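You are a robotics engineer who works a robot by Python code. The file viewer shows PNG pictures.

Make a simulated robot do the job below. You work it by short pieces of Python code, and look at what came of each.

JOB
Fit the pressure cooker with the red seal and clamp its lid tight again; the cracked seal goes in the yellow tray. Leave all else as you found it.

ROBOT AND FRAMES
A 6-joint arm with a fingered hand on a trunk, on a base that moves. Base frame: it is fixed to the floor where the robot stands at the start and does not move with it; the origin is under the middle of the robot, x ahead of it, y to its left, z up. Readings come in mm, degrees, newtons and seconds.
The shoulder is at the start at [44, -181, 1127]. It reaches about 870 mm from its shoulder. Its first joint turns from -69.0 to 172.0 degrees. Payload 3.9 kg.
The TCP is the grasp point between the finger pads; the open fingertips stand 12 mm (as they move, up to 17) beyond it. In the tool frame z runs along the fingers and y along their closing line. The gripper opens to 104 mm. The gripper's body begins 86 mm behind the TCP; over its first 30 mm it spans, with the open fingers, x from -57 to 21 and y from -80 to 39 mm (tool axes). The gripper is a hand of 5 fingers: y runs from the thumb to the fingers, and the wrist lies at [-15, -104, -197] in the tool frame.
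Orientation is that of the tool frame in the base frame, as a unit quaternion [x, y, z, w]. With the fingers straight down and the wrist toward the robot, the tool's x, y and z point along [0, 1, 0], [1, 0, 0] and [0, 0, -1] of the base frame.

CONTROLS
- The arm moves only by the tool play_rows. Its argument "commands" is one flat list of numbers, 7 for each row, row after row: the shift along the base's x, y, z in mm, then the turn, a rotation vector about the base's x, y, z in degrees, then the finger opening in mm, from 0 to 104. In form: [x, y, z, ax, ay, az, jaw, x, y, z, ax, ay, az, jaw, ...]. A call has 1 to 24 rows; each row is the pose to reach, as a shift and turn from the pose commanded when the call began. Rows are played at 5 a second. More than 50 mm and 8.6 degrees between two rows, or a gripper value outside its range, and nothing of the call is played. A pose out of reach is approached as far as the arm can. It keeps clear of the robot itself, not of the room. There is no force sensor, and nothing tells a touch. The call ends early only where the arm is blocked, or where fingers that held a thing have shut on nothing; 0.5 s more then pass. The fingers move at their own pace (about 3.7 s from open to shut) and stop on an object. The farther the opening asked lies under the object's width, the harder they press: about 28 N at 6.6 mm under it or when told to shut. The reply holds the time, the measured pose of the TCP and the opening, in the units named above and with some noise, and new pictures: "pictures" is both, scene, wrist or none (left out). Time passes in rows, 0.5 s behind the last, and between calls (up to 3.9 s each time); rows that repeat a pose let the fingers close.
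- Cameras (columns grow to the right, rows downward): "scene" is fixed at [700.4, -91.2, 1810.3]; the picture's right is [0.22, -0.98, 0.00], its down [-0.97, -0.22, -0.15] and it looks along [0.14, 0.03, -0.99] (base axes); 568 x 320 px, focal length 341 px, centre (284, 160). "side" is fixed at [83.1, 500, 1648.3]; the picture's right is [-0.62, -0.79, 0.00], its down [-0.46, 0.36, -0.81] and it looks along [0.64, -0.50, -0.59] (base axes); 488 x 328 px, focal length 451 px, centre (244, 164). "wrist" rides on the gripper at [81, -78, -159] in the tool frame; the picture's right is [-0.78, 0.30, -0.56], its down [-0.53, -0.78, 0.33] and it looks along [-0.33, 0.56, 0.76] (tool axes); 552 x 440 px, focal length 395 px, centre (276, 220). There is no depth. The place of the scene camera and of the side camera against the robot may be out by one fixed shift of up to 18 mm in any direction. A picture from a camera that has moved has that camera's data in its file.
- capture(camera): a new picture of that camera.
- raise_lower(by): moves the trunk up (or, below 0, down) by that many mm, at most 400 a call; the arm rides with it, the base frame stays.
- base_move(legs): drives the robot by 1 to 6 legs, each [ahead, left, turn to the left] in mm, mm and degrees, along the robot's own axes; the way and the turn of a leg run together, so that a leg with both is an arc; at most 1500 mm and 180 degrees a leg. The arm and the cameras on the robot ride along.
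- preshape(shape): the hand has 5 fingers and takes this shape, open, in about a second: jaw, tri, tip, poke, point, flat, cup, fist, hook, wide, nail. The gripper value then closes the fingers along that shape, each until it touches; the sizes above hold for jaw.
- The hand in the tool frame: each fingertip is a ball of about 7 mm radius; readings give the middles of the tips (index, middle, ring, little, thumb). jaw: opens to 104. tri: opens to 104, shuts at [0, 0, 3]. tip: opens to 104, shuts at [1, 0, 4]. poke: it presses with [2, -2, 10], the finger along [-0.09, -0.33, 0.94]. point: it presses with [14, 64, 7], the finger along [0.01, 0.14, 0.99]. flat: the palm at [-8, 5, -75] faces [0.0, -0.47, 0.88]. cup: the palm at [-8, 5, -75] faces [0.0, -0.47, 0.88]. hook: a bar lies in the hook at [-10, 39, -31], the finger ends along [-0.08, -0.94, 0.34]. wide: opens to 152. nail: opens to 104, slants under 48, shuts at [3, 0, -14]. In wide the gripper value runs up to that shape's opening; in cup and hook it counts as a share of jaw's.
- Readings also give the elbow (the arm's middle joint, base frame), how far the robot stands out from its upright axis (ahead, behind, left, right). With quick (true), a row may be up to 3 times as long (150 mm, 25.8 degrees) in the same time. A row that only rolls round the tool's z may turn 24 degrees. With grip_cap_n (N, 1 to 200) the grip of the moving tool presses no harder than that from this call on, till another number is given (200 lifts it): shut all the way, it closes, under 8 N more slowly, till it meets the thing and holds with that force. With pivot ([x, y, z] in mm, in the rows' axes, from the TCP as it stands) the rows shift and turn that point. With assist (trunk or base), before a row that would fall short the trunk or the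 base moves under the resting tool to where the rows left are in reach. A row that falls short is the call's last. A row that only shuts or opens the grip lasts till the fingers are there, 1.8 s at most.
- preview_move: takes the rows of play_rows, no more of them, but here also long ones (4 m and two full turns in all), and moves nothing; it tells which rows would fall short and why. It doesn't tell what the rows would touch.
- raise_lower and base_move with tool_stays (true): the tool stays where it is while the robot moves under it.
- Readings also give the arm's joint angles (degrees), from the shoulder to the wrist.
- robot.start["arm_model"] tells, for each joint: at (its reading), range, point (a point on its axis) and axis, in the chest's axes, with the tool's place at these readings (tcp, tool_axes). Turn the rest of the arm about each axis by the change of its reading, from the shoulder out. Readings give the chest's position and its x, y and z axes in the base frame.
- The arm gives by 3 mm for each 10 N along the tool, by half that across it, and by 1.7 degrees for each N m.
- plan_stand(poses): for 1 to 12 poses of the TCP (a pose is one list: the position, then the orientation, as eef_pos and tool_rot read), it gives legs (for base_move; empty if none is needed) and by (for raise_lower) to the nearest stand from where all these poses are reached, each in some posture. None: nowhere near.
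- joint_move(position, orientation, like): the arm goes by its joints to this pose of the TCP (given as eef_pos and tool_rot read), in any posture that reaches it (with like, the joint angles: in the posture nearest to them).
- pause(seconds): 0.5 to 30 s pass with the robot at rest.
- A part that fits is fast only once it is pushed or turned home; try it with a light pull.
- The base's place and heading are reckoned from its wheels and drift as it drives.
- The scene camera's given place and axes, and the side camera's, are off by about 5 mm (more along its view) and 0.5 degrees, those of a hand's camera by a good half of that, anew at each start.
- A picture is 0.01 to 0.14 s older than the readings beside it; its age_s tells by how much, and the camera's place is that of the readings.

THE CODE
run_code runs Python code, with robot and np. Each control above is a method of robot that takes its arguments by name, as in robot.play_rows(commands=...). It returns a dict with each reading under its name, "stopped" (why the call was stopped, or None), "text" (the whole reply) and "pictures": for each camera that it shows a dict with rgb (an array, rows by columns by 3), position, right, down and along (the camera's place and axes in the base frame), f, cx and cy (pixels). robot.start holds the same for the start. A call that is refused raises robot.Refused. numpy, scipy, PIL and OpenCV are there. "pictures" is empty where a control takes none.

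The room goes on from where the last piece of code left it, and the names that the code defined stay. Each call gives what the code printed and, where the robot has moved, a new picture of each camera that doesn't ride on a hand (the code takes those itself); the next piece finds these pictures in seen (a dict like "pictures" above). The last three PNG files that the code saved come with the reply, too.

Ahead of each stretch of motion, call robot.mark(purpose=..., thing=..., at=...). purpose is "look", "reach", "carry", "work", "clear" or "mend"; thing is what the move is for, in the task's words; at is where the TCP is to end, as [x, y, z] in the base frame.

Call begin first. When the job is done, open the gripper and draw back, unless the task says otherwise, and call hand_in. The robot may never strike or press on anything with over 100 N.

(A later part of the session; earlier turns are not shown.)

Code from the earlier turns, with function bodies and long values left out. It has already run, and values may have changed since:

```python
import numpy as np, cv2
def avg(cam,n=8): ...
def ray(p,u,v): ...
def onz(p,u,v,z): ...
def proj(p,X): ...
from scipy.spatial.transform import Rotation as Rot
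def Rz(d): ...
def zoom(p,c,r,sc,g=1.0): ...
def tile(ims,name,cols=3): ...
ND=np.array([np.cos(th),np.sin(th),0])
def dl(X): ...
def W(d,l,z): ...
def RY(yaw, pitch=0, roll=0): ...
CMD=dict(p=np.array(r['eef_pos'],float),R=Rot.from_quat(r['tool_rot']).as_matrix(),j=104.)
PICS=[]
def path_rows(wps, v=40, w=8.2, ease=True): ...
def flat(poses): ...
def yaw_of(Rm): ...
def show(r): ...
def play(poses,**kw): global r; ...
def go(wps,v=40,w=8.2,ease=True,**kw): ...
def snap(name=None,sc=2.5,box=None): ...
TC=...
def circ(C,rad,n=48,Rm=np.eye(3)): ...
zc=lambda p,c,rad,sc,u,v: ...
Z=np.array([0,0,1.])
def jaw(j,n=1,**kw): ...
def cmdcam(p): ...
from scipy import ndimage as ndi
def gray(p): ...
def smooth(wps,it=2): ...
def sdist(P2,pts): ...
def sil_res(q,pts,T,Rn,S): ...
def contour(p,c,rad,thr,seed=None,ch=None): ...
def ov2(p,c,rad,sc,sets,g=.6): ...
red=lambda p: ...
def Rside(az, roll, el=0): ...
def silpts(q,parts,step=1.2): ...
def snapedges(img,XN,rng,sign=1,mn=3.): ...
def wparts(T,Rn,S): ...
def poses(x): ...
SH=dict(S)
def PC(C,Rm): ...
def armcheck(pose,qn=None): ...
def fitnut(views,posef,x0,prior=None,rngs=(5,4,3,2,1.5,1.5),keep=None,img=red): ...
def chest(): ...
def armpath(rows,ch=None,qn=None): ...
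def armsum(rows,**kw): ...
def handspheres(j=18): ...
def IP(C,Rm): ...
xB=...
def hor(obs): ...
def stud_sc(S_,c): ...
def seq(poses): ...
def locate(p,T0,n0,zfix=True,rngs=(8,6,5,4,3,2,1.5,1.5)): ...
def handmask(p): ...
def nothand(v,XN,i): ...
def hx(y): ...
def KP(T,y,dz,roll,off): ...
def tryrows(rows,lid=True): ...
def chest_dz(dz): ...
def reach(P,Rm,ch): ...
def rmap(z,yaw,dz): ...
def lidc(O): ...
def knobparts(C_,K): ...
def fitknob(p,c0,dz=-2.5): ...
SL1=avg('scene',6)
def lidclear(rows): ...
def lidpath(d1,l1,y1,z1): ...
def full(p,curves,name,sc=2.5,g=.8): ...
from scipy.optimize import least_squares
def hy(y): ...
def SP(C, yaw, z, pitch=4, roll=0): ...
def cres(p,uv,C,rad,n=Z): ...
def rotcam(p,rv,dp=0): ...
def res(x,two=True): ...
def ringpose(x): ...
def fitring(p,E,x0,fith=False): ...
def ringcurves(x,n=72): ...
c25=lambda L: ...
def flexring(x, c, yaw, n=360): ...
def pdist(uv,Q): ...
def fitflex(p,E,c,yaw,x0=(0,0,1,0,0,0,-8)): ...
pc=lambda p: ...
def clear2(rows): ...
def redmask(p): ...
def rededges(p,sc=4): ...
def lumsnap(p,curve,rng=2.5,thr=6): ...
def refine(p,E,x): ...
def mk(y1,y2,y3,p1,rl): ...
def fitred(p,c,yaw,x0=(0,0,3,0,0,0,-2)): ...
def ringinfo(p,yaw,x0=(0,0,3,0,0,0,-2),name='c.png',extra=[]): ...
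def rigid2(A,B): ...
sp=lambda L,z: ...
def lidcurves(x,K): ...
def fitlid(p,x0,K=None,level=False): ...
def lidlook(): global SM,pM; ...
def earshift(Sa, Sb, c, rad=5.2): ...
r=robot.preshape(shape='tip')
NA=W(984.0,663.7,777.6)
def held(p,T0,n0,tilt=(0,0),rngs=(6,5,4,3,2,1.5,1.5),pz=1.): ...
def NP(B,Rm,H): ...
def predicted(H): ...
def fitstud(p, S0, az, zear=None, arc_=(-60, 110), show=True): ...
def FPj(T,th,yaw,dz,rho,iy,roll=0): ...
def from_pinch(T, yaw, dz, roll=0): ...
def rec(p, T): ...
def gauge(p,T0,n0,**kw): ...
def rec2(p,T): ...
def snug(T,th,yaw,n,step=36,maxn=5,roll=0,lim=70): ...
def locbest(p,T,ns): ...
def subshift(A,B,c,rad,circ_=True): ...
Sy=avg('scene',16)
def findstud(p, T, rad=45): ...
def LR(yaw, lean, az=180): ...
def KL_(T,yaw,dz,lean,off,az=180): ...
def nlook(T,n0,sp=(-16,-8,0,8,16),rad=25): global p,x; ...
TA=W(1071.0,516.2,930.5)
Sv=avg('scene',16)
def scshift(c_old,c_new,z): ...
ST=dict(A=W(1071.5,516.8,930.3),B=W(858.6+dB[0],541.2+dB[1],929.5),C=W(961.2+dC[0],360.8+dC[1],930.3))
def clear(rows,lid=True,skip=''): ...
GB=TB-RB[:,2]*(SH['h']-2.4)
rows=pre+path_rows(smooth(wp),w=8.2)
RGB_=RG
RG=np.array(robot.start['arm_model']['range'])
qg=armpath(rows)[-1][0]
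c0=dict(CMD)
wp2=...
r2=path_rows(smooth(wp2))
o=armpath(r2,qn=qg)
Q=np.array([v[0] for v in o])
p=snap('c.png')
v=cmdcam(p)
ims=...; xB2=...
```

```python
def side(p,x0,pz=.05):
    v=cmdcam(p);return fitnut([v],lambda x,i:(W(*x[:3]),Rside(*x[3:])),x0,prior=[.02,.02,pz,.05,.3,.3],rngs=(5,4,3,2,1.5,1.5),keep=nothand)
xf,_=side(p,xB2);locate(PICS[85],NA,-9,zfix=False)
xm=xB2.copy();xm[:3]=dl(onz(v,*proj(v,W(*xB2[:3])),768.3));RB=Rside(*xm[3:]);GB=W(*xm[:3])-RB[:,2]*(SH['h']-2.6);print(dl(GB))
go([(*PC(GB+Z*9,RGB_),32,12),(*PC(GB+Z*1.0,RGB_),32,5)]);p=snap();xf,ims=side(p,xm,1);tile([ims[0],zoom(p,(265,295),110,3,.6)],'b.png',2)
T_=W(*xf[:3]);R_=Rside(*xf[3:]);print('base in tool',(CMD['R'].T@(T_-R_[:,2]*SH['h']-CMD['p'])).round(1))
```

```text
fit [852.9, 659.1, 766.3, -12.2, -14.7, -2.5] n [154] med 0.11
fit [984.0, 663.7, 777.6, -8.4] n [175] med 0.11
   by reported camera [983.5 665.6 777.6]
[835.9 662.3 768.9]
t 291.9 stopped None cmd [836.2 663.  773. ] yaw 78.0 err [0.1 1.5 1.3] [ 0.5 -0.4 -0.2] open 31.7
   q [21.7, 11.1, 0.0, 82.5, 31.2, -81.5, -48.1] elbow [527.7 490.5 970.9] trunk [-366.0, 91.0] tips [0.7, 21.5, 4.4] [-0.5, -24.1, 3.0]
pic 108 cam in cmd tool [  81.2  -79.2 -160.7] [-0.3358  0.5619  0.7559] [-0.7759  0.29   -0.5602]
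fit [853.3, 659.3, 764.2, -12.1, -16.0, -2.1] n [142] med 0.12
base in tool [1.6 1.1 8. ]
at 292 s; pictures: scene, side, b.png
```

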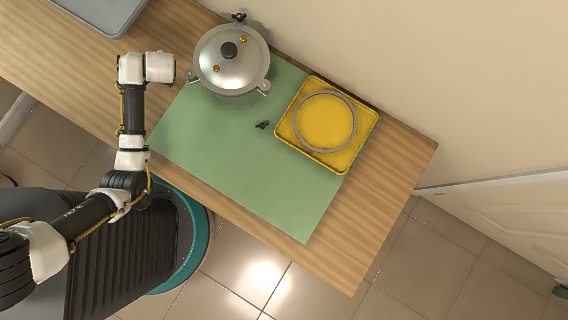

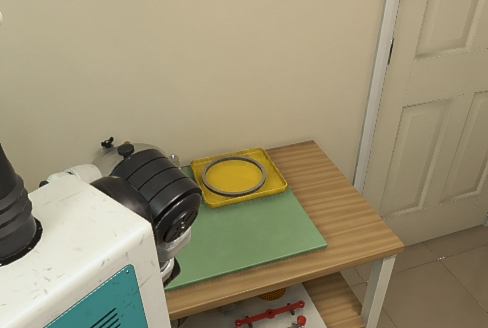

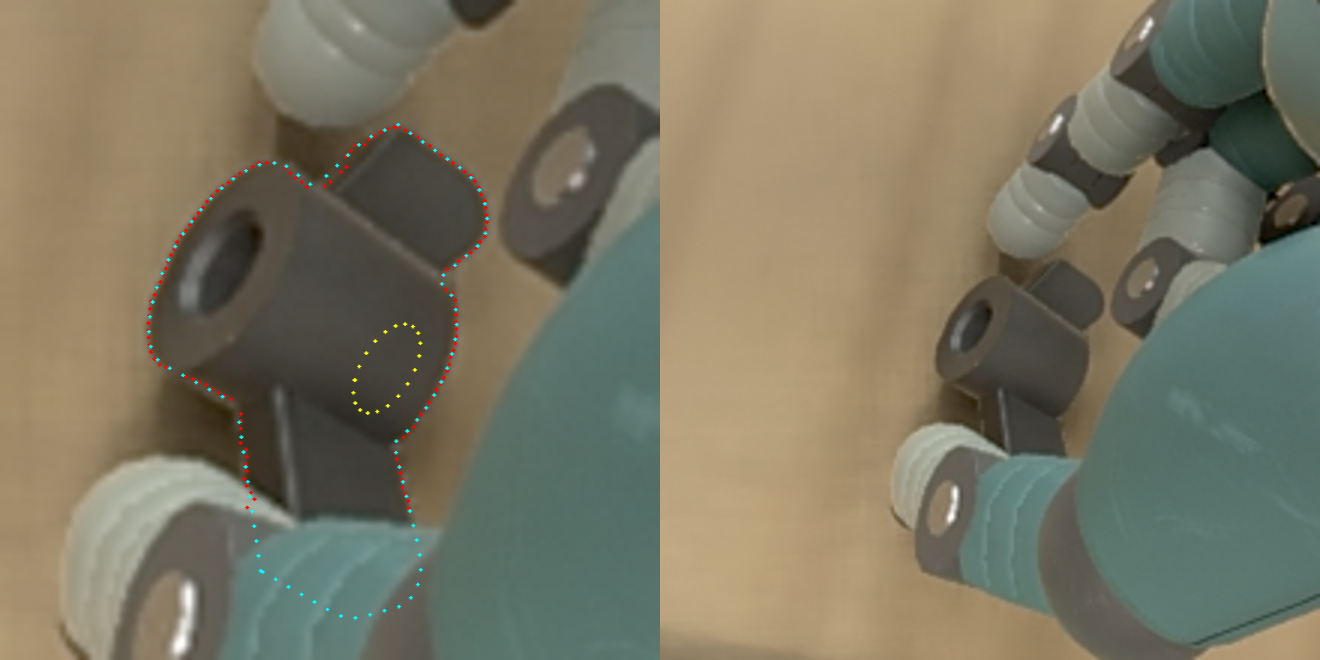

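```python
RGB2=RY(78,-5,-2);GB2=T_-R_[:,2]*(SH['h']-2.6)+Z*1.5;print(dl(GB2))
play([(*PC(GB2,RGB2),32)])
p=snap();xg,i1=side(p,xf,1);T_=W(*xg[:3]);R_=Rside(*xg[3:]);b_=CMD['R'].T@(T_-R_[:,2]*SH['h']-CMD['p']);print('base in tool',b_.round(1))
def heldT(p,H,pz=.5,rngs=(7,6,5,4,3,2,1.5,1.5)):
    v=cmdcam(p);c=p['cmd'];pose=lambda x,i:(c['p']+c['R']@(H[0]+x[:3]),c['R']@Rot.from_rotvec(np.radians(x[3:])).as_matrix()@H[1])
    x,ims=fitnut([v],pose,np.zeros(6),prior=[.03,.03,pz,.05,.05,.05],rngs=rngs,keep=nothand);H2=(H[0]+x[:3],Rot.from_rotvec(np.radians(x[3:])).as_matrix()@H[1])
    print('   base in tool',(H2[0]-H2[1][:,2]*SH['h']).round(1),'axis in tool',H2[1][:,2].round(3),'axis',dl(c['R']@H2[1][:,2]*100));return H2,ims
if 1.8<b_[0]<4.2 and b_[2]<6.3:
    jaw(0,3,grip_cap_n=12);p=snap()
    HB0=(CMD['R'].T@(T_-CMD['p']),CMD['R'].T@R_);ft=np.array(r['fingertips']);HB0[0][1]+=(ft[0,1]+ft[4,1])/2-b_[1]
    HB,i2=heldT(p,HB0);tile([i1[0],i2[0]],'b.png',2)
```

```text
[837.5 662.7 766.3]
t 292.6 stopped None cmd [837.8 663.2 769.3] yaw 78.0 err [-0.6  1.6  3.4] [ 0.7 -0.8  0.1] open 31.2
   q [20.5, 12.6, 0.0, 82.9, 35.2, -78.6, -49.0] elbow [527.1 482.1 966.7] trunk [-366.0, 91.0] tips [0.0, 20.6, 3.6] [-0.5, -24.1, 3.0]
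pic 109 cam in cmd tool [  81.8  -79.1 -161.3] [-0.3377  0.5672  0.7512] [-0.7734  0.2877 -0.565 ]
fit [854.0, 658.7, 762.2, -12.5, -16.3, -2.3] n [138] med 0.12
base in tool [ 2.2 -0.3  6.4]
at 293 s; pictures: scene, side
```

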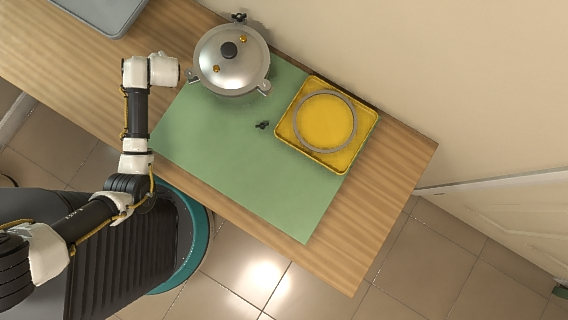

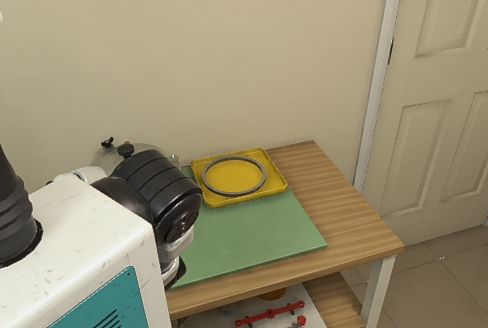

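```python
GB3=GB2+Z*2.8
play([(*PC(GB3,RGB2),32)]+[(*PC(GB3,RGB2),0)]*3,grip_cap_n=12);p=snap()
HB0=(PICS[109]['cmd']['R'].T@(T_-PICS[109]['cmd']['p']),CMD['R'].T@R_);ft=np.array(r['fingertips']);HB0[0][1]+=(ft[0,1]+ft[4,1])/2-b_[1]
HB,i2=heldT(p,HB0);tile([i1[0],i2[0]],'b.png',2)
```

```text
t 295.0 stopped None cmd [837.8 663.2 772.1] yaw 78.0 err [1.2 1.2 0.9] [ 0.6 -0.3 -0.2] open 12.3
   q [20.6, 12.7, 0.0, 82.9, 35.1, -78.9, -48.7] elbow [529.8 478.2 971.6] trunk [-366.0, 91.0] tips [0.8, 12.6, 3.4] [0.0, -14.9, 2.9]
pic 110 cam in cmd tool [  79.8  -78.8 -158.9] [-0.3354  0.5637  0.7548] [-0.777   0.2875 -0.56  ]
fit [-3.4, 3.3, 3.0, -1.3, -0.3, -1.2] n [107] med 0.25
   base in tool [-1.2  1.7  9.5] axis in tool [-0.997  0.017  0.071] axis [ 98.  -19.4  -3.7]
at 295 s; pictures: scene, side, b.png
```

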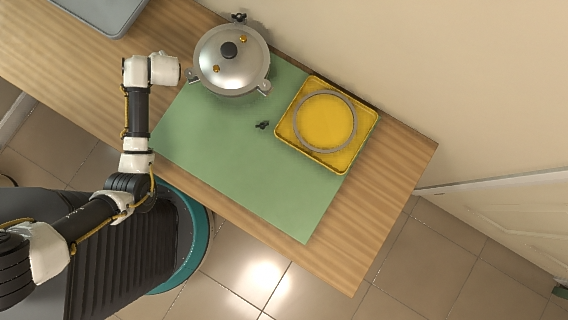

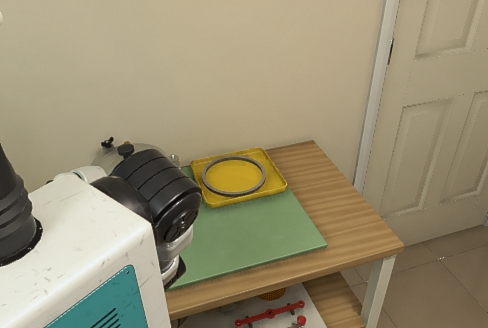

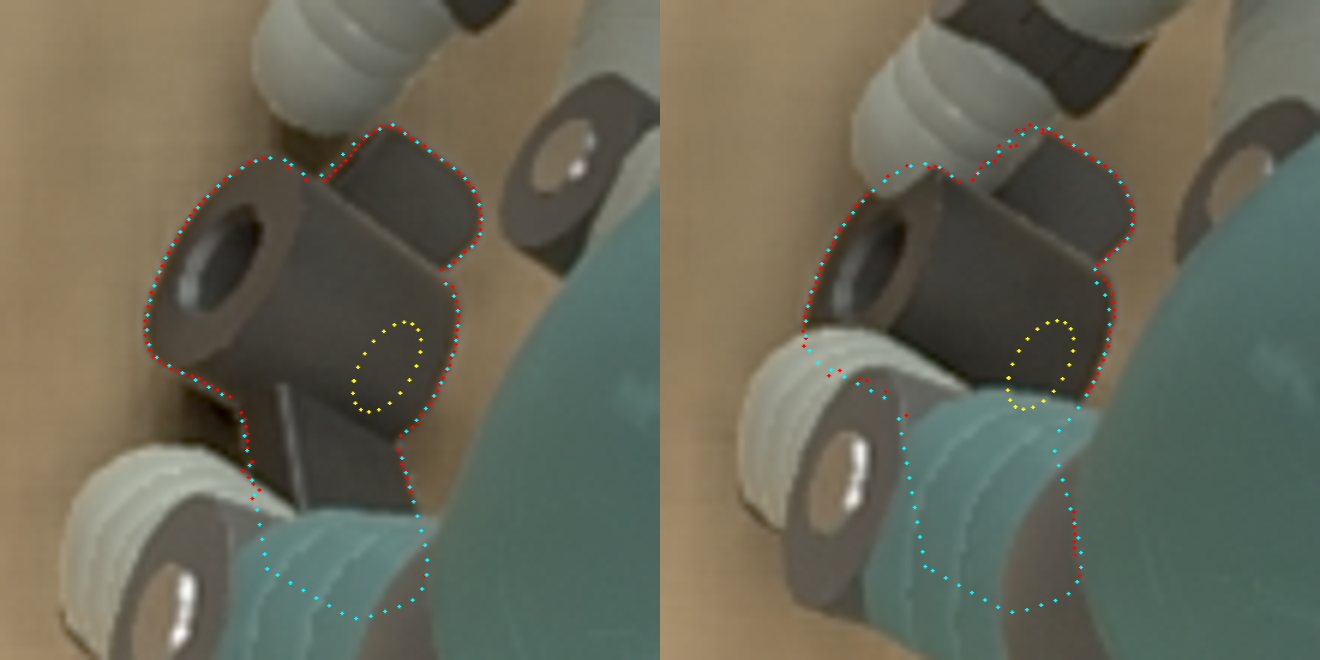

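```python
def heldT(p,H,pz=.1,rngs=(7,6,5,4,3,2,1.5,1.5),keep=None):
    v=cmdcam(p);c=p['cmd'];pose=lambda x,i:(c['p']+c['R']@(H[0]-H[1][:,2]*16+x[:3]+Rot.from_rotvec(np.radians(x[3:])).as_matrix()@H[1][:,2]*16),c['R']@Rot.from_rotvec(np.radians(x[3:])).as_matrix()@H[1])
    x,ims=fitnut([v],pose,np.zeros(6),prior=[.03,5,pz,.05,.05,.05],rngs=rngs,keep=keep or nothand);T,Rn=pose(x,0);H2=(c['R'].T@(T-c['p']),c['R'].T@Rn)
    print('   base in tool',(H2[0]-H2[1][:,2]*SH['h']).round(1),'axis in tool',H2[1][:,2].round(3),'axis',dl(c['R']@H2[1][:,2]*100));return H2,ims
HB=(HB[0]+[2.9,-2.8,-5.9],HB[1])
go([(*PC(GB3+Z*12,RGB2),0,6)]);p=snap();HB,i2=heldT(p,HB);tile([i2[0],zoom(p,(265,295),55,6,.5),zoom(PICS[110],(265,295),55,6,.5),zoom(PICS[32],(265,295),55,6,.5)],'b.png',2)
```

```text
t 295.9 stopped None cmd [837.8 663.2 784.1] yaw 78.0 err [-1.7 -0.7 -0.9] [ 0.3  0.  -0.1] open 12.0
   q [20.4, 13.0, 0.0, 85.1, 35.1, -80.8, -47.5] elbow [530.  476.5 969.2] trunk [-366.0, 91.0] tips [0.8, 12.6, 3.4] [1.1, -13.8, 2.4]
pic 111 cam in cmd tool [  80.9  -80.5 -157.5] [-0.3323  0.5595  0.7592] [-0.7783  0.292  -0.5558]
fit [-1.7, 2.1, 4.3, 3.2, 2.2, -0.3] n [104] med 0.11
   base in tool [-0.   1.   7.8] axis in tool [-0.994  0.017  0.11 ] axis [ 97.7 -19.7  -7.7]
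at 296 s; pictures: scene, side, b.png
```

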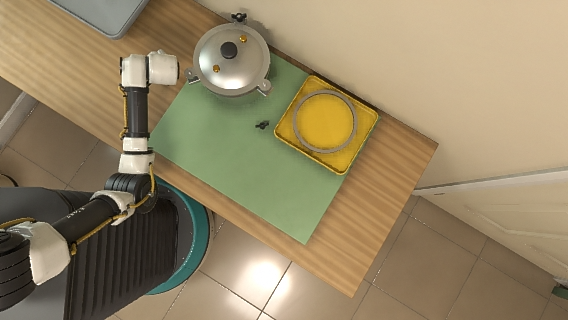

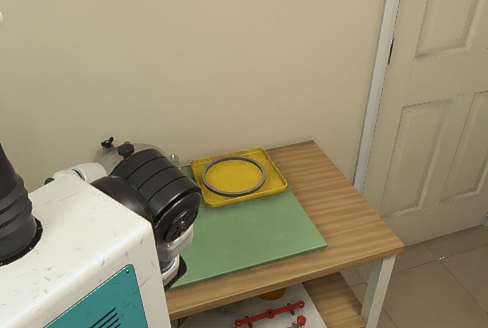

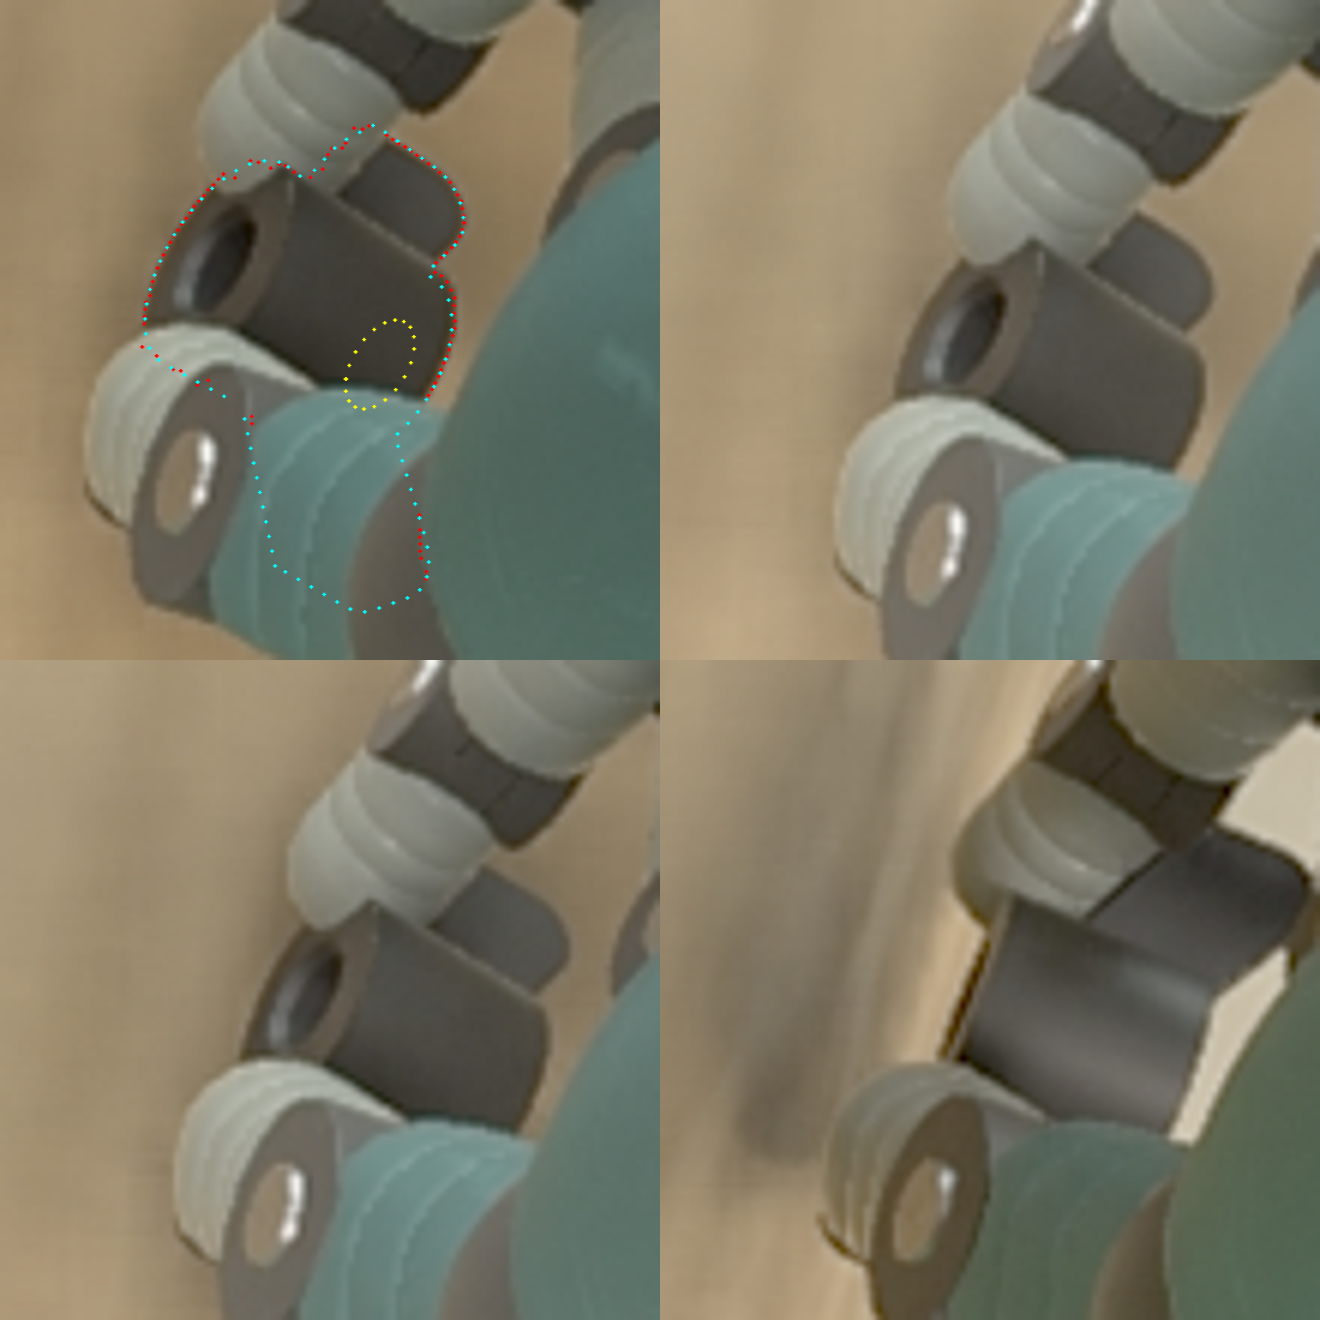

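```python
def upright(Rm,H):
    a_=Rm@H[1][:,2];c_=np.cross(a_,Z);s_=np.linalg.norm(c_);return Rot.from_rotvec(c_/s_*np.arctan2(s_,a_[2])).as_matrix()@Rm
SB=ST['B']
for yf,y1,y2,l1,l2 in((58,74,66,650,600),(62,76,68,645,595),(55,76,66,645,590)):
    RU=upright(RY(yf,0,-90),HB)
    wp2=[(*PC(GB3+Z*45,RGB2),0,18),(*PC(W(835,l1,890),RY(y1,-3,-22)),0,32),(*PC(W(848,l2,975),RY(y2,0,-62)),0,32),(*NP(SB+W(-4,6,44),upright(RY(yf,0,-90),HB)@Rot.from_euler('y',5,degrees=True).as_matrix(),HB),0,20),(*NP(SB+Z*18,RU,HB),0,12)]
    r2=path_rows(smooth(wp2),w=7.5);o=armpath(r2);Q=np.array([v[0] for v in o]);print(len(r2),round(max(v[1] for v in o),1),Q.min(0).round(),Q.max(0).round(),np.abs(np.diff(Q,axis=0)).max(0).round(),clear(r2),armsum(r2),robot.preview_move(commands=flat(r2[:24]))['text'][:80])
    print('    down',clear([(*NP(SB-Z*12,RU,HB),0)],skip='B'),armsum(r2+[(*NP(SB-Z*12,RU,HB),0)]))
```

```text
17 0.0 [ -9.  -2.   0.  85. -99. -85. -57.] [ 21.  14.   0. 122.  35. -28.  19.] [ 3.  5.  0.  9. 21.  9. 23.] {'pot': (31, 5), 'dome': (43, 5), 'stud': (12, 0), 'lug': (26, 1), 'wall': (222, 17), 'floor': (22, 0)} maxerr 0.0 q [-9, 14, 0, 95, -99, -30, 19] elbow [390. 387. 941.] fore [646. 541. 882.] wrist [639. 564. 938.] minq5 28 would fall short: row 11, 12, 13, 14, 15, 16, 17 (row 11: the arm would meet the
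    down {'pot': (10, 5), 'dome': (35, 5), 'stud': (174, 0), 'lug': (-3, 5), 'wall': (239, 0), 'floor': (15, 27)} maxerr 0.0 q [-9, 14, 0, 89, -107, -31, 29] elbow [393. 387. 941.] fore [647. 532. 856.] wrist [639. 564. 908.] minq5 28
17 0.0 [ -11.    1.    0.   85. -100.  -85.  -58.] [ 21.  17.   0. 123.  35. -25.  24.] [ 3.  6.  0.  9. 24.  9. 26.] {'pot': (30, 5), 'dome': (42, 5), 'stud': (12, 0), 'lug': (26, 1), 'wall': (222, 17), 'floor': (22, 0)} maxerr 0.0 q [-11, 17, 0, 96, -100, -27, 24] elbow [393. 366. 947.] fore [648. 521. 884.] wrist [638. 548. 938.] minq5 25 every row is in reach
fingertips at the last pose, as now bent (base frame): [[1
    down {'pot': (9, 5), 'dome': (34, 5), 'stud': (175, 0), 'lug': (-3, 5), 'wall': (240, 0), 'floor': (15, 27)} maxerr 0.0 q [-10, 17, 0, 90, -109, -28, 35] elbow [395. 367. 947.] fore [648. 512. 860.] wrist [638. 548. 908.] minq5 25
17 0.0 [ -8.  -1.   0.  85. -98. -85. -56.] [ 21.  14.   0. 122.  35. -30.  17.] [ 3.  4.  0.  9. 21.  9. 21.] {'pot': (31, 5), 'dome': (43, 5), 'stud': (12, 0), 'lug': (26, 1), 'wall': (222, 17), 'floor': (22, 0)} maxerr 0.0 q [-8, 12, 0, 94, -98, -32, 17] elbow [390. 402. 937.] fore [646. 556. 880.] wrist [640. 576. 938.] minq5 30 would fall short: row 11, 12, 13, 14, 15, 16, 17 (row 11: the arm would meet the
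    down {'pot': (11, 5), 'dome': (36, 5), 'stud': (173, 0), 'lug': (-3, 5), 'wall': (239, 0), 'floor': (15, 27)} maxerr 0.0 q [-7, 12, 0, 88, -106, -33, 26] elbow [392. 401. 938.] fore [646. 546. 855.] wrist [640. 576. 908.] minq5 30
at 296 s; pictures: scene, side
```

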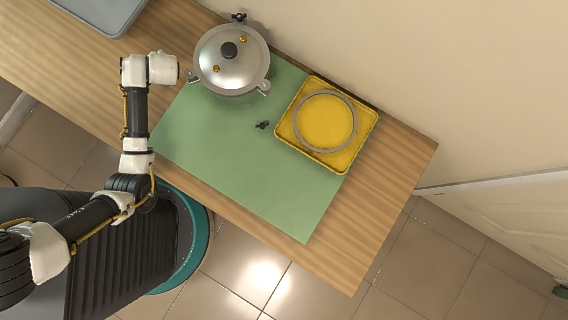

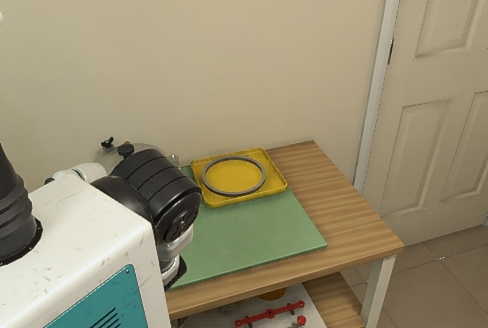

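```python
yf,y1,y2,l1,l2=62,76,68,645,595
RU=upright(RY(yf,0,-90),HB)
robot.mark(purpose='carry',thing='near wing nut',at=NP(SB-Z*8,RU,HB)[0].tolist())
wp2=[(*PC(GB3+Z*45,RGB2),0,18),(*PC(W(835,l1,890),RY(y1,-3,-22)),0,30),(*PC(W(848,l2,975),RY(y2,0,-62)),0,30),(*NP(SB+W(-4,6,44),RU@Rot.from_euler('y',5,degrees=True).as_matrix(),HB),0,16),(*NP(SB+Z*16,RU,HB),0,11)]
r2=path_rows(smooth(wp2),w=5.8);print(len(r2))
play(r2);p=snap('c.png');HB2,i2=heldT(p,HB);v=cmdcam(p)
tile([i2[0],ov2(v,proj(v,SB+Z*6),55,6,[proj(v,circ(SB,4,24)),proj(v,circ(SB-Z*18,16.4,48))])],'b.png',2)
S=avg('scene',12);D=avg('side',12);tile([zoom(S,(188,70),25,12,.7),zoom(D,(105,180),25,12,.7)],'a.png',2)
```

```text
21
t 301.2 stopped None cmd [861.4 547.4 944.6] yaw 62.1 err [-0.3  1.1  1.5] [ 0.  -0.1  0.4] open 12.5
   q [-11.3, 17.3, 0.0, 96.1, -100.5, -26.8, 24.6] elbow [390.1 366.6 946.9] trunk [-366.0, 91.0] tips [0.8, 12.6, 3.4] [0.9, -13.8, 3.5]
pic 112 cam in cmd tool [  81.5  -80.2 -160.3] [-0.3361  0.5567  0.7596] [-0.7773  0.2914 -0.5576]
fit [0.7, 0.0, -0.0, 1.6, -2.6, 2.4] n [121] med 0.12
   base in tool [0.7 1.1 7.8] axis in tool [-0.998 -0.028  0.064] axis [-6.2 -1.8 99.8]
at 301 s; pictures: scene, side, c.png, b.png, a.png
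```

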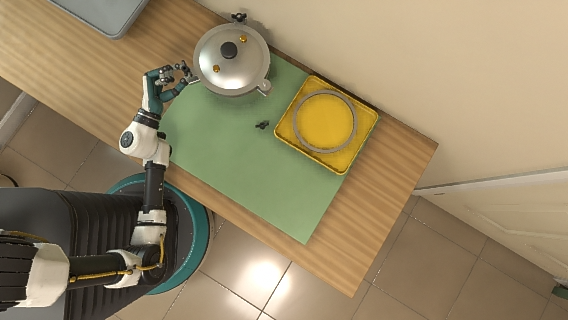

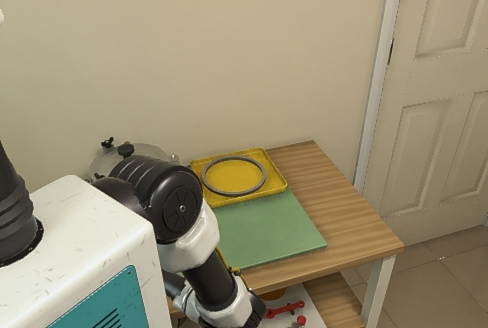

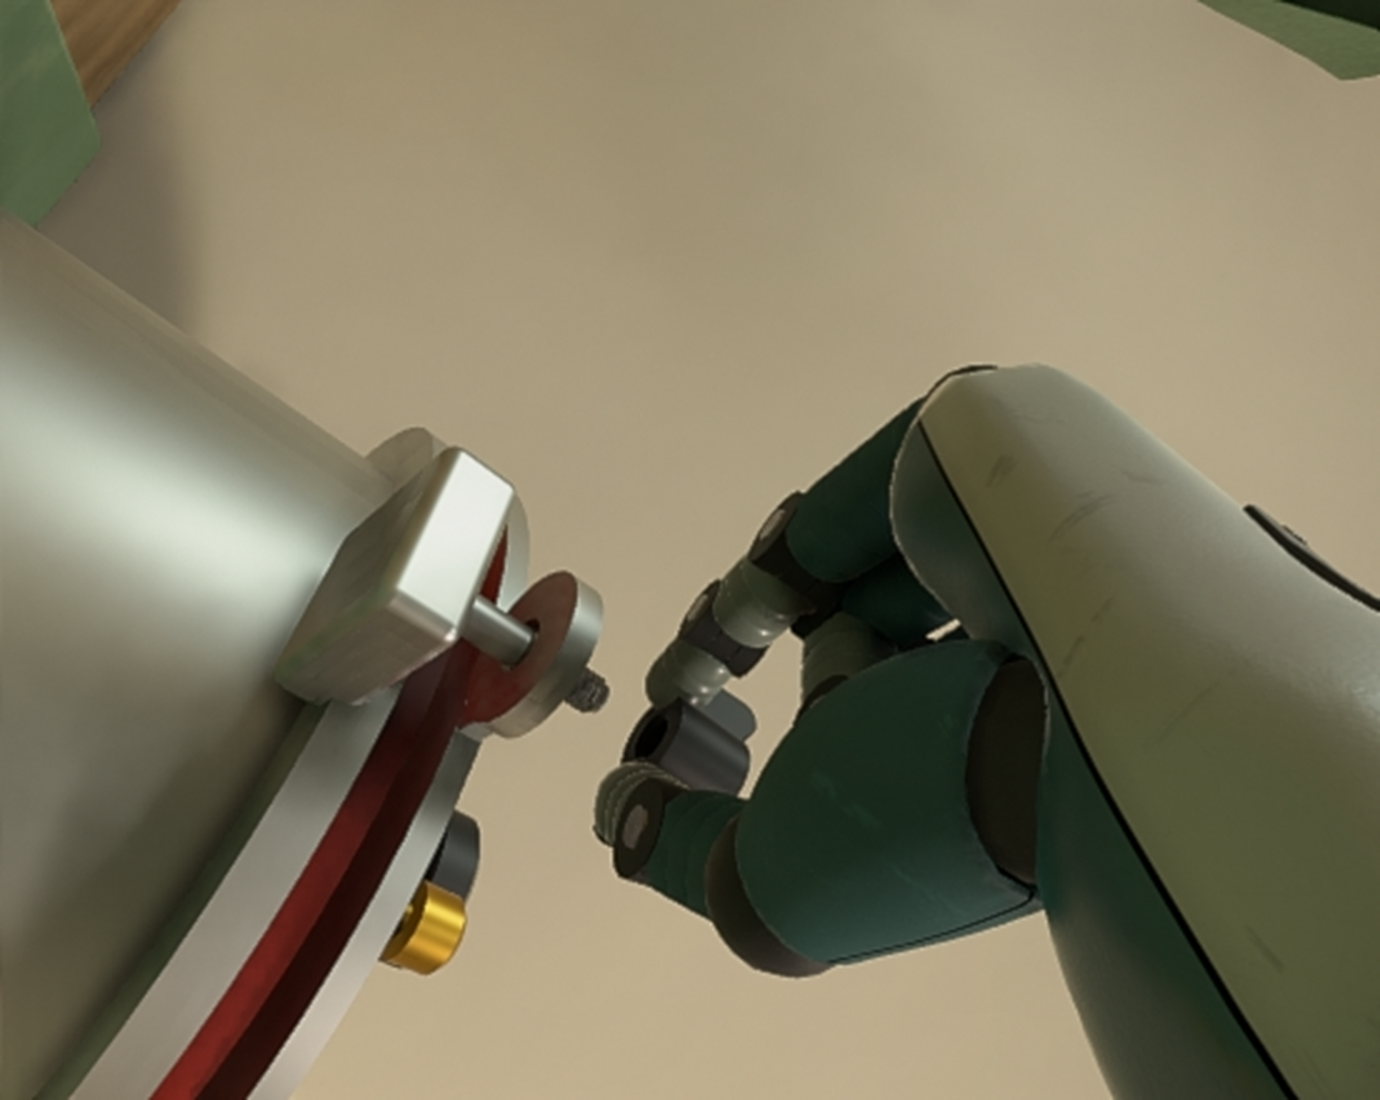

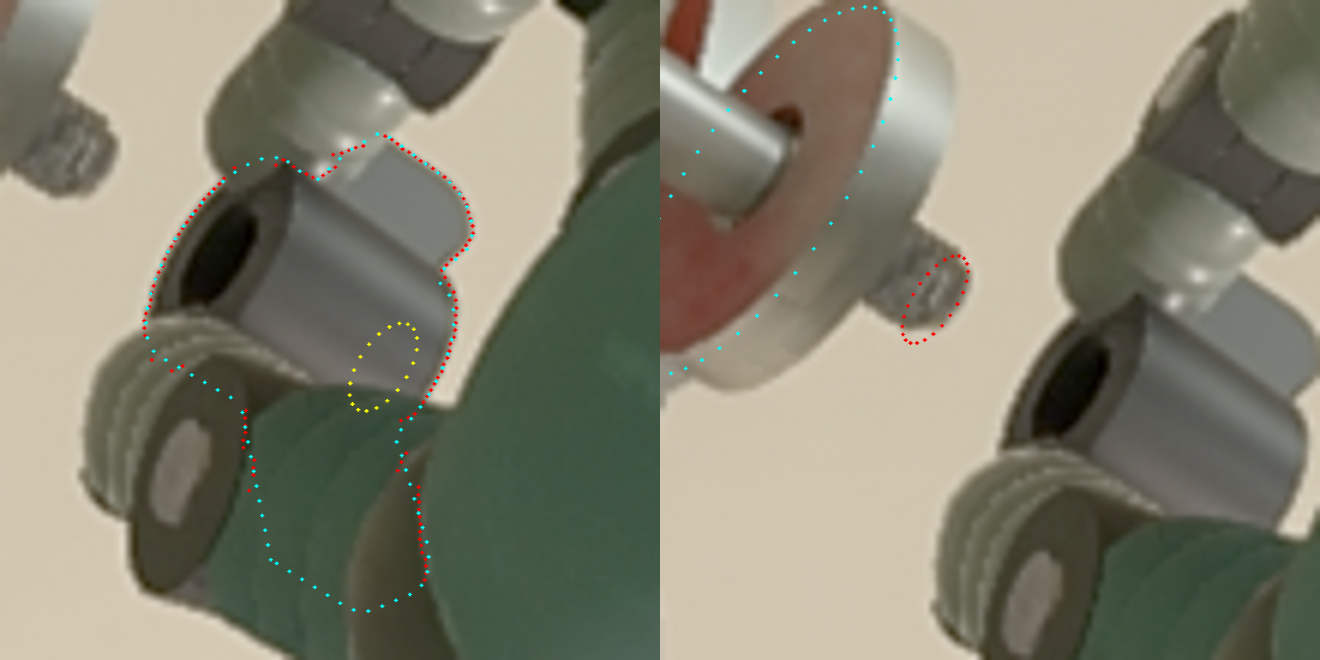

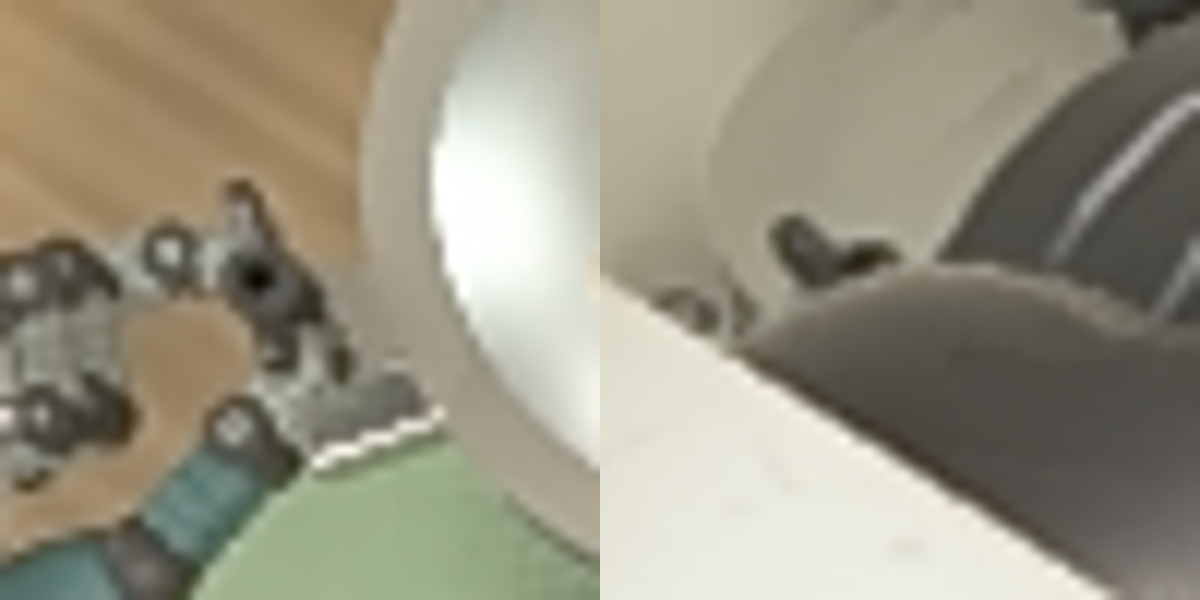

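```python
def potmove(SA_,SB_,C_old,th0,d0,lugs,z=890):
    a=gray(SA_);b=gray(SB_);P=[]
    for c_,rad in lugs:
        yy,xx=np.mgrid[-rad:rad+.1:.5,-rad:rad+.1:.5];m=np.hypot(xx,yy)<=rad;P+=[(c_[0]+u,c_[1]+v_) for u,v_ in zip(xx[m],yy[m])]
    P=np.array(P);X=np.array([onz(SA_,u,v_,z) for u,v_ in P]);I=ndi.map_coordinates(a,[P[:,1],P[:,0]],order=3)
    T=lambda x,X:(X-C_old)@Rz(x[2]).T+C_old+W(x[0],x[1],0)
    def f(x):
        uv=proj(SB_,T(x,X));J=ndi.map_coordinates(b,[uv[:,1],uv[:,0]],order=3);A_=np.c_[J,np.ones(len(J))];return A_@np.linalg.lstsq(A_,I,rcond=None)[0]-I
    s=least_squares(f,[*d0,th0]);return s.x,lambda X:T(s.x,X),s.fun.std()
Bsc=onz(*zc(SL1,(188,73),12,25,918-600,937-600),928.5);Csc=onz(*zc(SL1,(265,76),12,25,1513-1200,937-600),929);Asc=onz(*zc(SL1,(230,13),12,25,323,928-600),929);Osc=(Asc+Bsc+Csc)/3
print('scene studs',dl(Asc),dl(Bsc),dl(Csc),dl(Osc))
xm_,Tm,e=potmove(Sy,Sv,Osc,-7.7,(0,-9),[((189.5,86.5),2.5),((194,84.5),2),((266.5,89),2.5),((262,86.5),2)]);print(xm_.round(2),e)
Bn=Tm(Bsc);print('B now',dl(Bn),'moved',dl(Bn-Bsc),'C moved',dl(Tm(Csc)-Csc),'A moved',dl(Tm(Asc)-Asc))
T_=CMD['p']+CMD['R']@HB2[0];print('nut top cmd',dl(T_),'minus stud',dl(T_-SB))
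g=gray(S);yy,xx=np.mgrid[65:71,181:187];w_=np.clip(45-g[65:71,181:187],0,None);cN=((xx*w_).sum()/w_.sum(),(yy*w_).sum()/w_.sum());print(cN,g[65:71,181:187].round())
for dz in(33,35,37):print(dz,dl(onz(S,183.83,67.67,928.5+dz)-Bn))
tile([ov2(Sv,(188,73),12,25,[proj(Sv,circ(Bn,4,16)),proj(Sv,circ(Bn-Z*12.5,16.4,32))],.8),zoom(S,(184,68),12,25,.6)],'a.png',2)
p=avg('wrist',10);p['cmd']=dict(CMD);pB1=p;zoom(p,(240,275),55,11,.6).save('b.png')
```

```text
scene studs [1075.4  552.6  929. ] [867.3 554.5 928.5] [968.9 372.3 929. ] [970.5 493.1 928.8]
[ 0.18 -9.62 -7.53] 16.517720235094664
B now [876.4 557.9 928.5] moved [9.1 3.4 0. ] C moved [-15.6  -8.4   0. ] A moved [  7.1 -23.9   0. ]
nut top cmd [867.7 544.3 963.6] minus stud [-0.9 -0.3 34.1]
(np.float64(183.97809633541107), np.float64(67.70738658339475)) [[136. 111.  85.  75.  48.  74.]
 [128.  52.  50.  42.  48.  49.]
 [ 76.  48.  23.  11.  24.  56.]
 [ 71.  52.  16.   2.  15.  52.]
 [ 75.  50.  41.  26.  53.  59.]
 [110.  59.  50.  52.  57.  55.]]
33 [-7.3  0.6 33. ]
35 [-7.7 -0.3 35. ]
37 [-8.1 -1.3 37. ]
at 301 s; pictures: a.png, b.png
```

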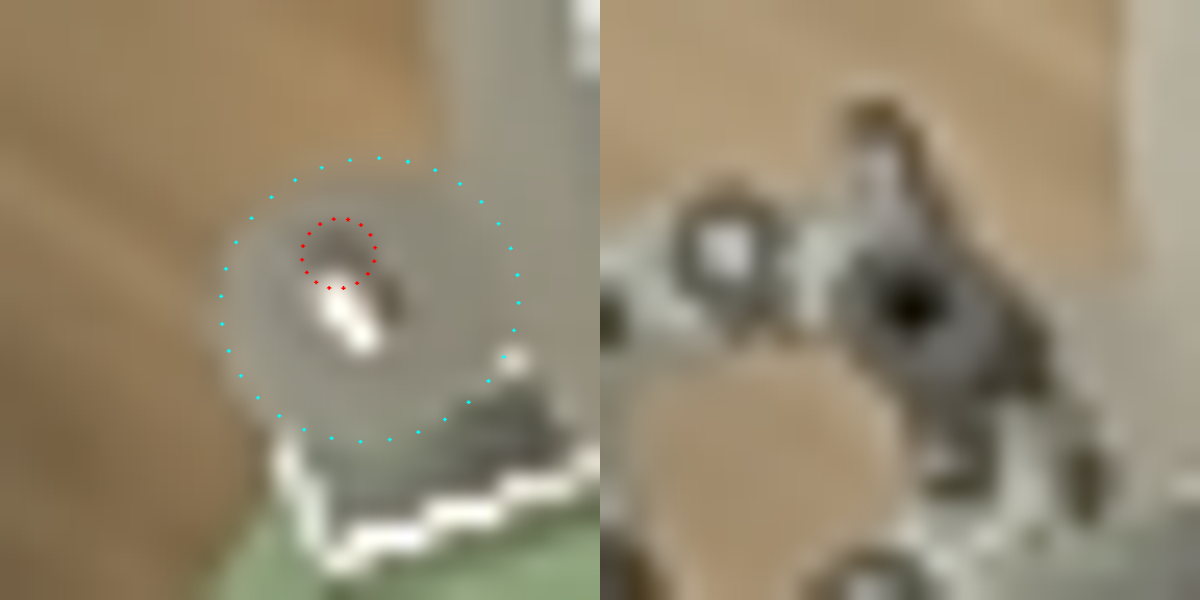

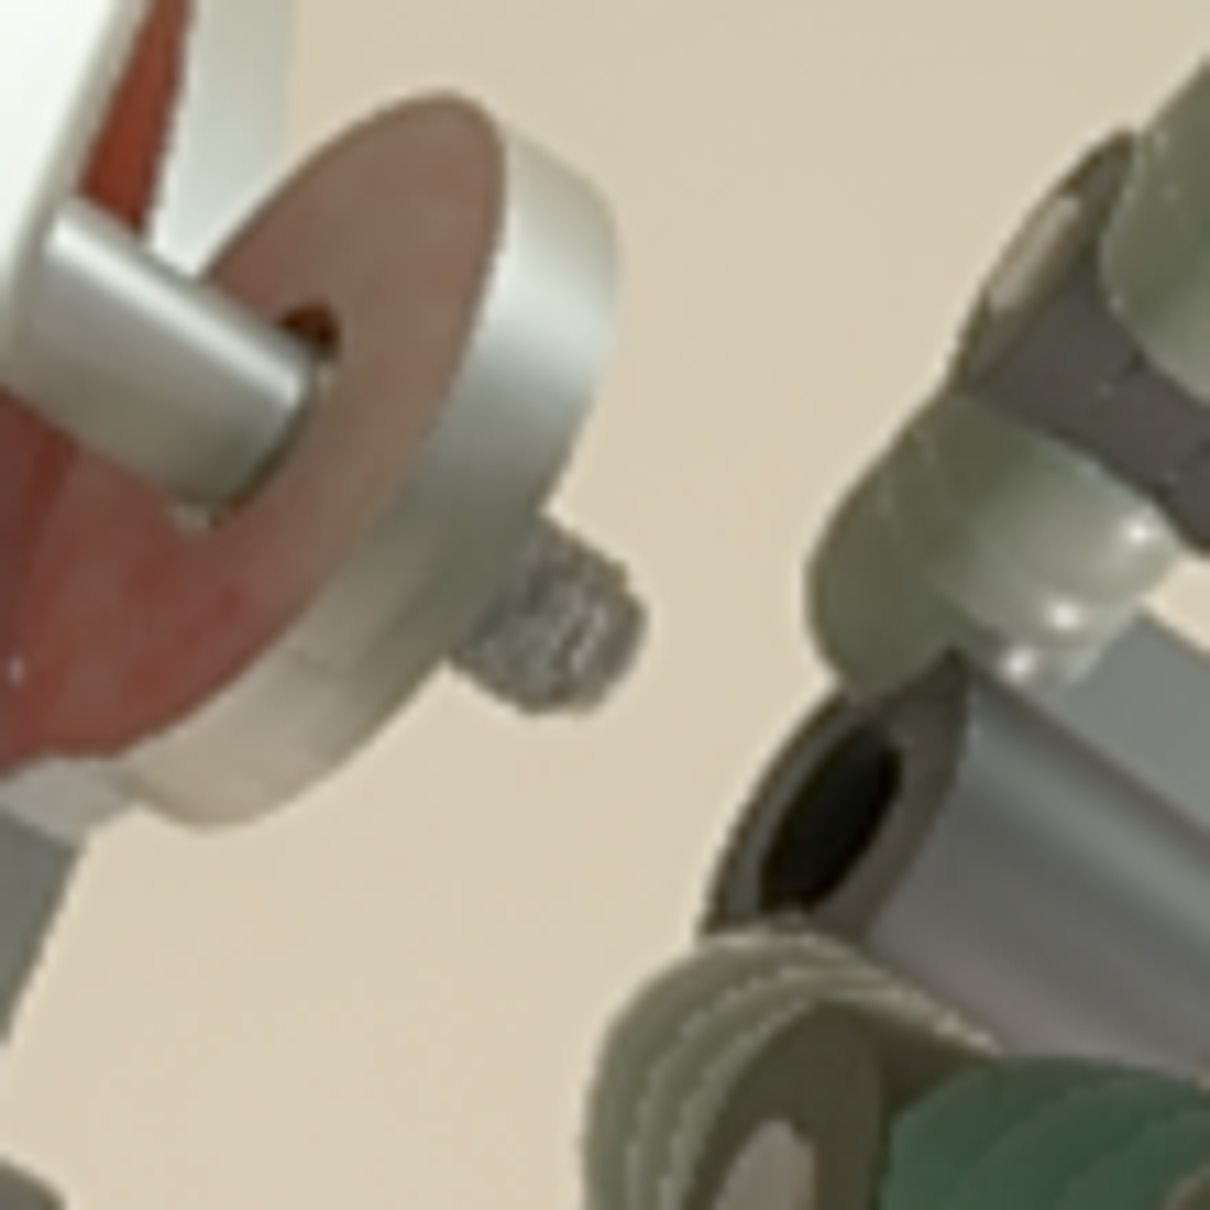

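```python
v=cmdcam(pB1);zz=lambda L:[zc(0,(240,275),55,11,u,v_)[1:] for u,v_ in L]
bore=zz([(885,722),(903,770),(885,830),(845,885),(800,910),(765,905),(760,870),(790,800),(835,745)]);rim=zz([(965,670),(968,720),(950,790),(915,860),(865,935),(700,925),(715,870),(750,795),(800,725),(835,690)])
def f(x):
    C=CMD['p']+CMD['R']@[x[0],-.9,x[1]];n=W(x[2],x[3],1);n/=np.linalg.norm(n);return np.r_[cres(v,bore,C,x[4],n),cres(v,rim,C,x[5],n)]
s=least_squares(f,[2.7,3.7,0,0,4.8,9.5]);print(s.x.round(3),s.fun.std());Bn_=CMD['p']+CMD['R']@[s.x[0],-.9,s.x[1]];print('base',dl(Bn_))
def heldT(p,H,y=-.9,rngs=(4,3,2,1.5,1.5)):
    v=cmdcam(p);c=p['cmd'];b0=H[0]-H[1][:,2]*SH['h'];cam=TC['position'];b0=cam+(b0-cam)*(y-cam[1])/(b0[1]-cam[1])
    def pose(x,i):Rn=Rot.from_rotvec(np.radians(x[2:])).as_matrix()@H[1];return c['p']+c['R']@(b0+[x[0],0,x[1]]+Rn[:,2]*SH['h']),c['R']@Rn
    x,ims=fitnut([v],pose,np.zeros(5),prior=[.03,.03,.05,.05,.05],rngs=rngs,keep=nothand);T,Rn=pose(x,0);H2=(c['R'].T@(T-c['p']),c['R'].T@Rn)
    print('   base in tool',(H2[0]-H2[1][:,2]*SH['h']).round(1),'axis',dl(c['R']@H2[1][:,2]*100));return H2,ims
HB3,i2=heldT(pB1,HB2)
ond=lambda uv,d:(lambda o,r_:dl(o+r_*(d-o@ND)/(r_@ND)))(*ray(v,*uv))
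for a_,b_ in(((200,280),(110,455)),((300,343),(190,505)),((545,515),(455,660)),((622,570),(530,712))):print([ond(q,867.7) for q in zz([a_,b_])])
print('tip',ond(zz([(612,685)])[0],864.5))
i2[0].save('b.png')
```

```text
[ 3.013  3.279 -0.069 -0.011  4.867  9.014] 0.17166510139195096
base [864.1 544.9 941.9]
fit [-0.7, 1.8, 0.3, -0.9, -1.4] n [126] med 0.28
   base in tool [ 2.  -0.9  5.4] axis [-6.5  1.1 99.8]
[array([867.7, 549.2, 904.7]), array([867.7, 541.2, 905.9])]
[array([867.7, 549.3, 909.9]), array([867.7, 541.2, 910. ])]
[array([867.7, 549. , 923.7]), array([867.7, 541.7, 924. ])]
[array([867.7, 548.9, 928.3]), array([867.7, 541.6, 928.4])]
tip [864.5 544.6 929.4]
at 301 s; pictures: b.png
```

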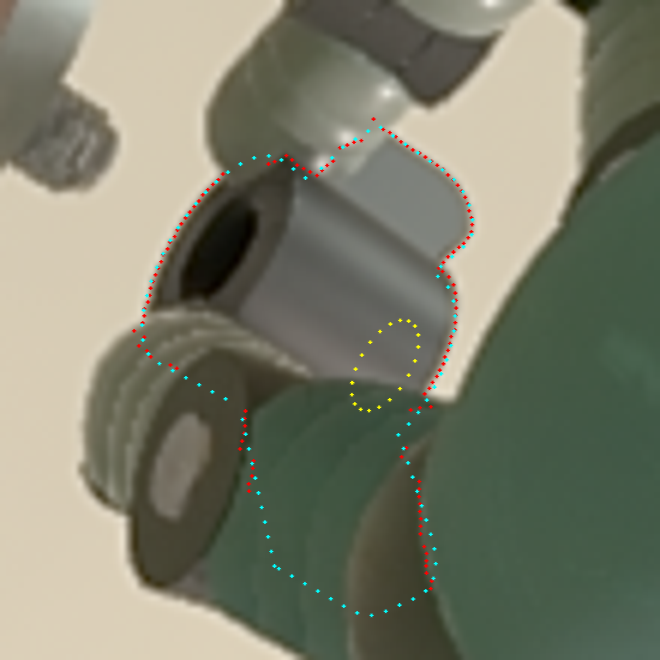

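```python
n_=W(-.067,0,1);n_/=np.linalg.norm(n_);nt=CMD['R'].T@n_;c_=np.cross(HB3[1][:,2],nt);R1=Rot.from_rotvec(c_).as_matrix()@HB3[1]
HB4=(np.array([3.0,-.9,3.3])+R1[:,2]*SH['h'],R1);RU=upright(CMD['R'],HB4);SB=W(868.4,545.2,929.4)
rows=path_rows([(*NP(SB+Z*3,RU,HB4),0)],v=5,w=2.5);print(clear(rows+[(*NP(SB-Z*8,RU,HB4),0)],skip='B'))
play(rows);p=avg('wrist',10);p['cmd']=dict(CMD);pB2=p;v=cmdcam(p)
ov2(v,(255,290),40,14,[proj(v,circ(SB,4,24)),proj(v,circ(SB+Z*3,4.87,24)),proj(v,circ(SB-Z*19.5,4,24))]).save('b.png')
S=avg('scene',12);Bn2=Bn-ND*1;ov2(S,(186,70),12,25,[proj(S,circ(Bn2+Z*21.8,4,16)),proj(S,circ(Bn2+Z*21.8,8.3,24))],.6).save('a.png')
```

```text
{'pot': (10, 5), 'dome': (31, 5), 'stud': (171, 0), 'lug': (5, 5), 'wall': (236, 0), 'floor': (35, 27)}
t 302.3 stopped None cmd [865.8 547.6 935.2] yaw 62.0 err [ 1.3 -0.5 -0. ] [ 0.3 -0.   0.3] open 12.5
   q [-10.6, 16.0, 0.0, 96.1, -92.1, -24.9, 16.5] elbow [393.9 376.9 948.6] trunk [-366.0, 91.0] tips [2.1, 12.3, 3.8] [0.9, -13.8, 3.5]
at 302 s; pictures: scene, side, b.png, a.png
```

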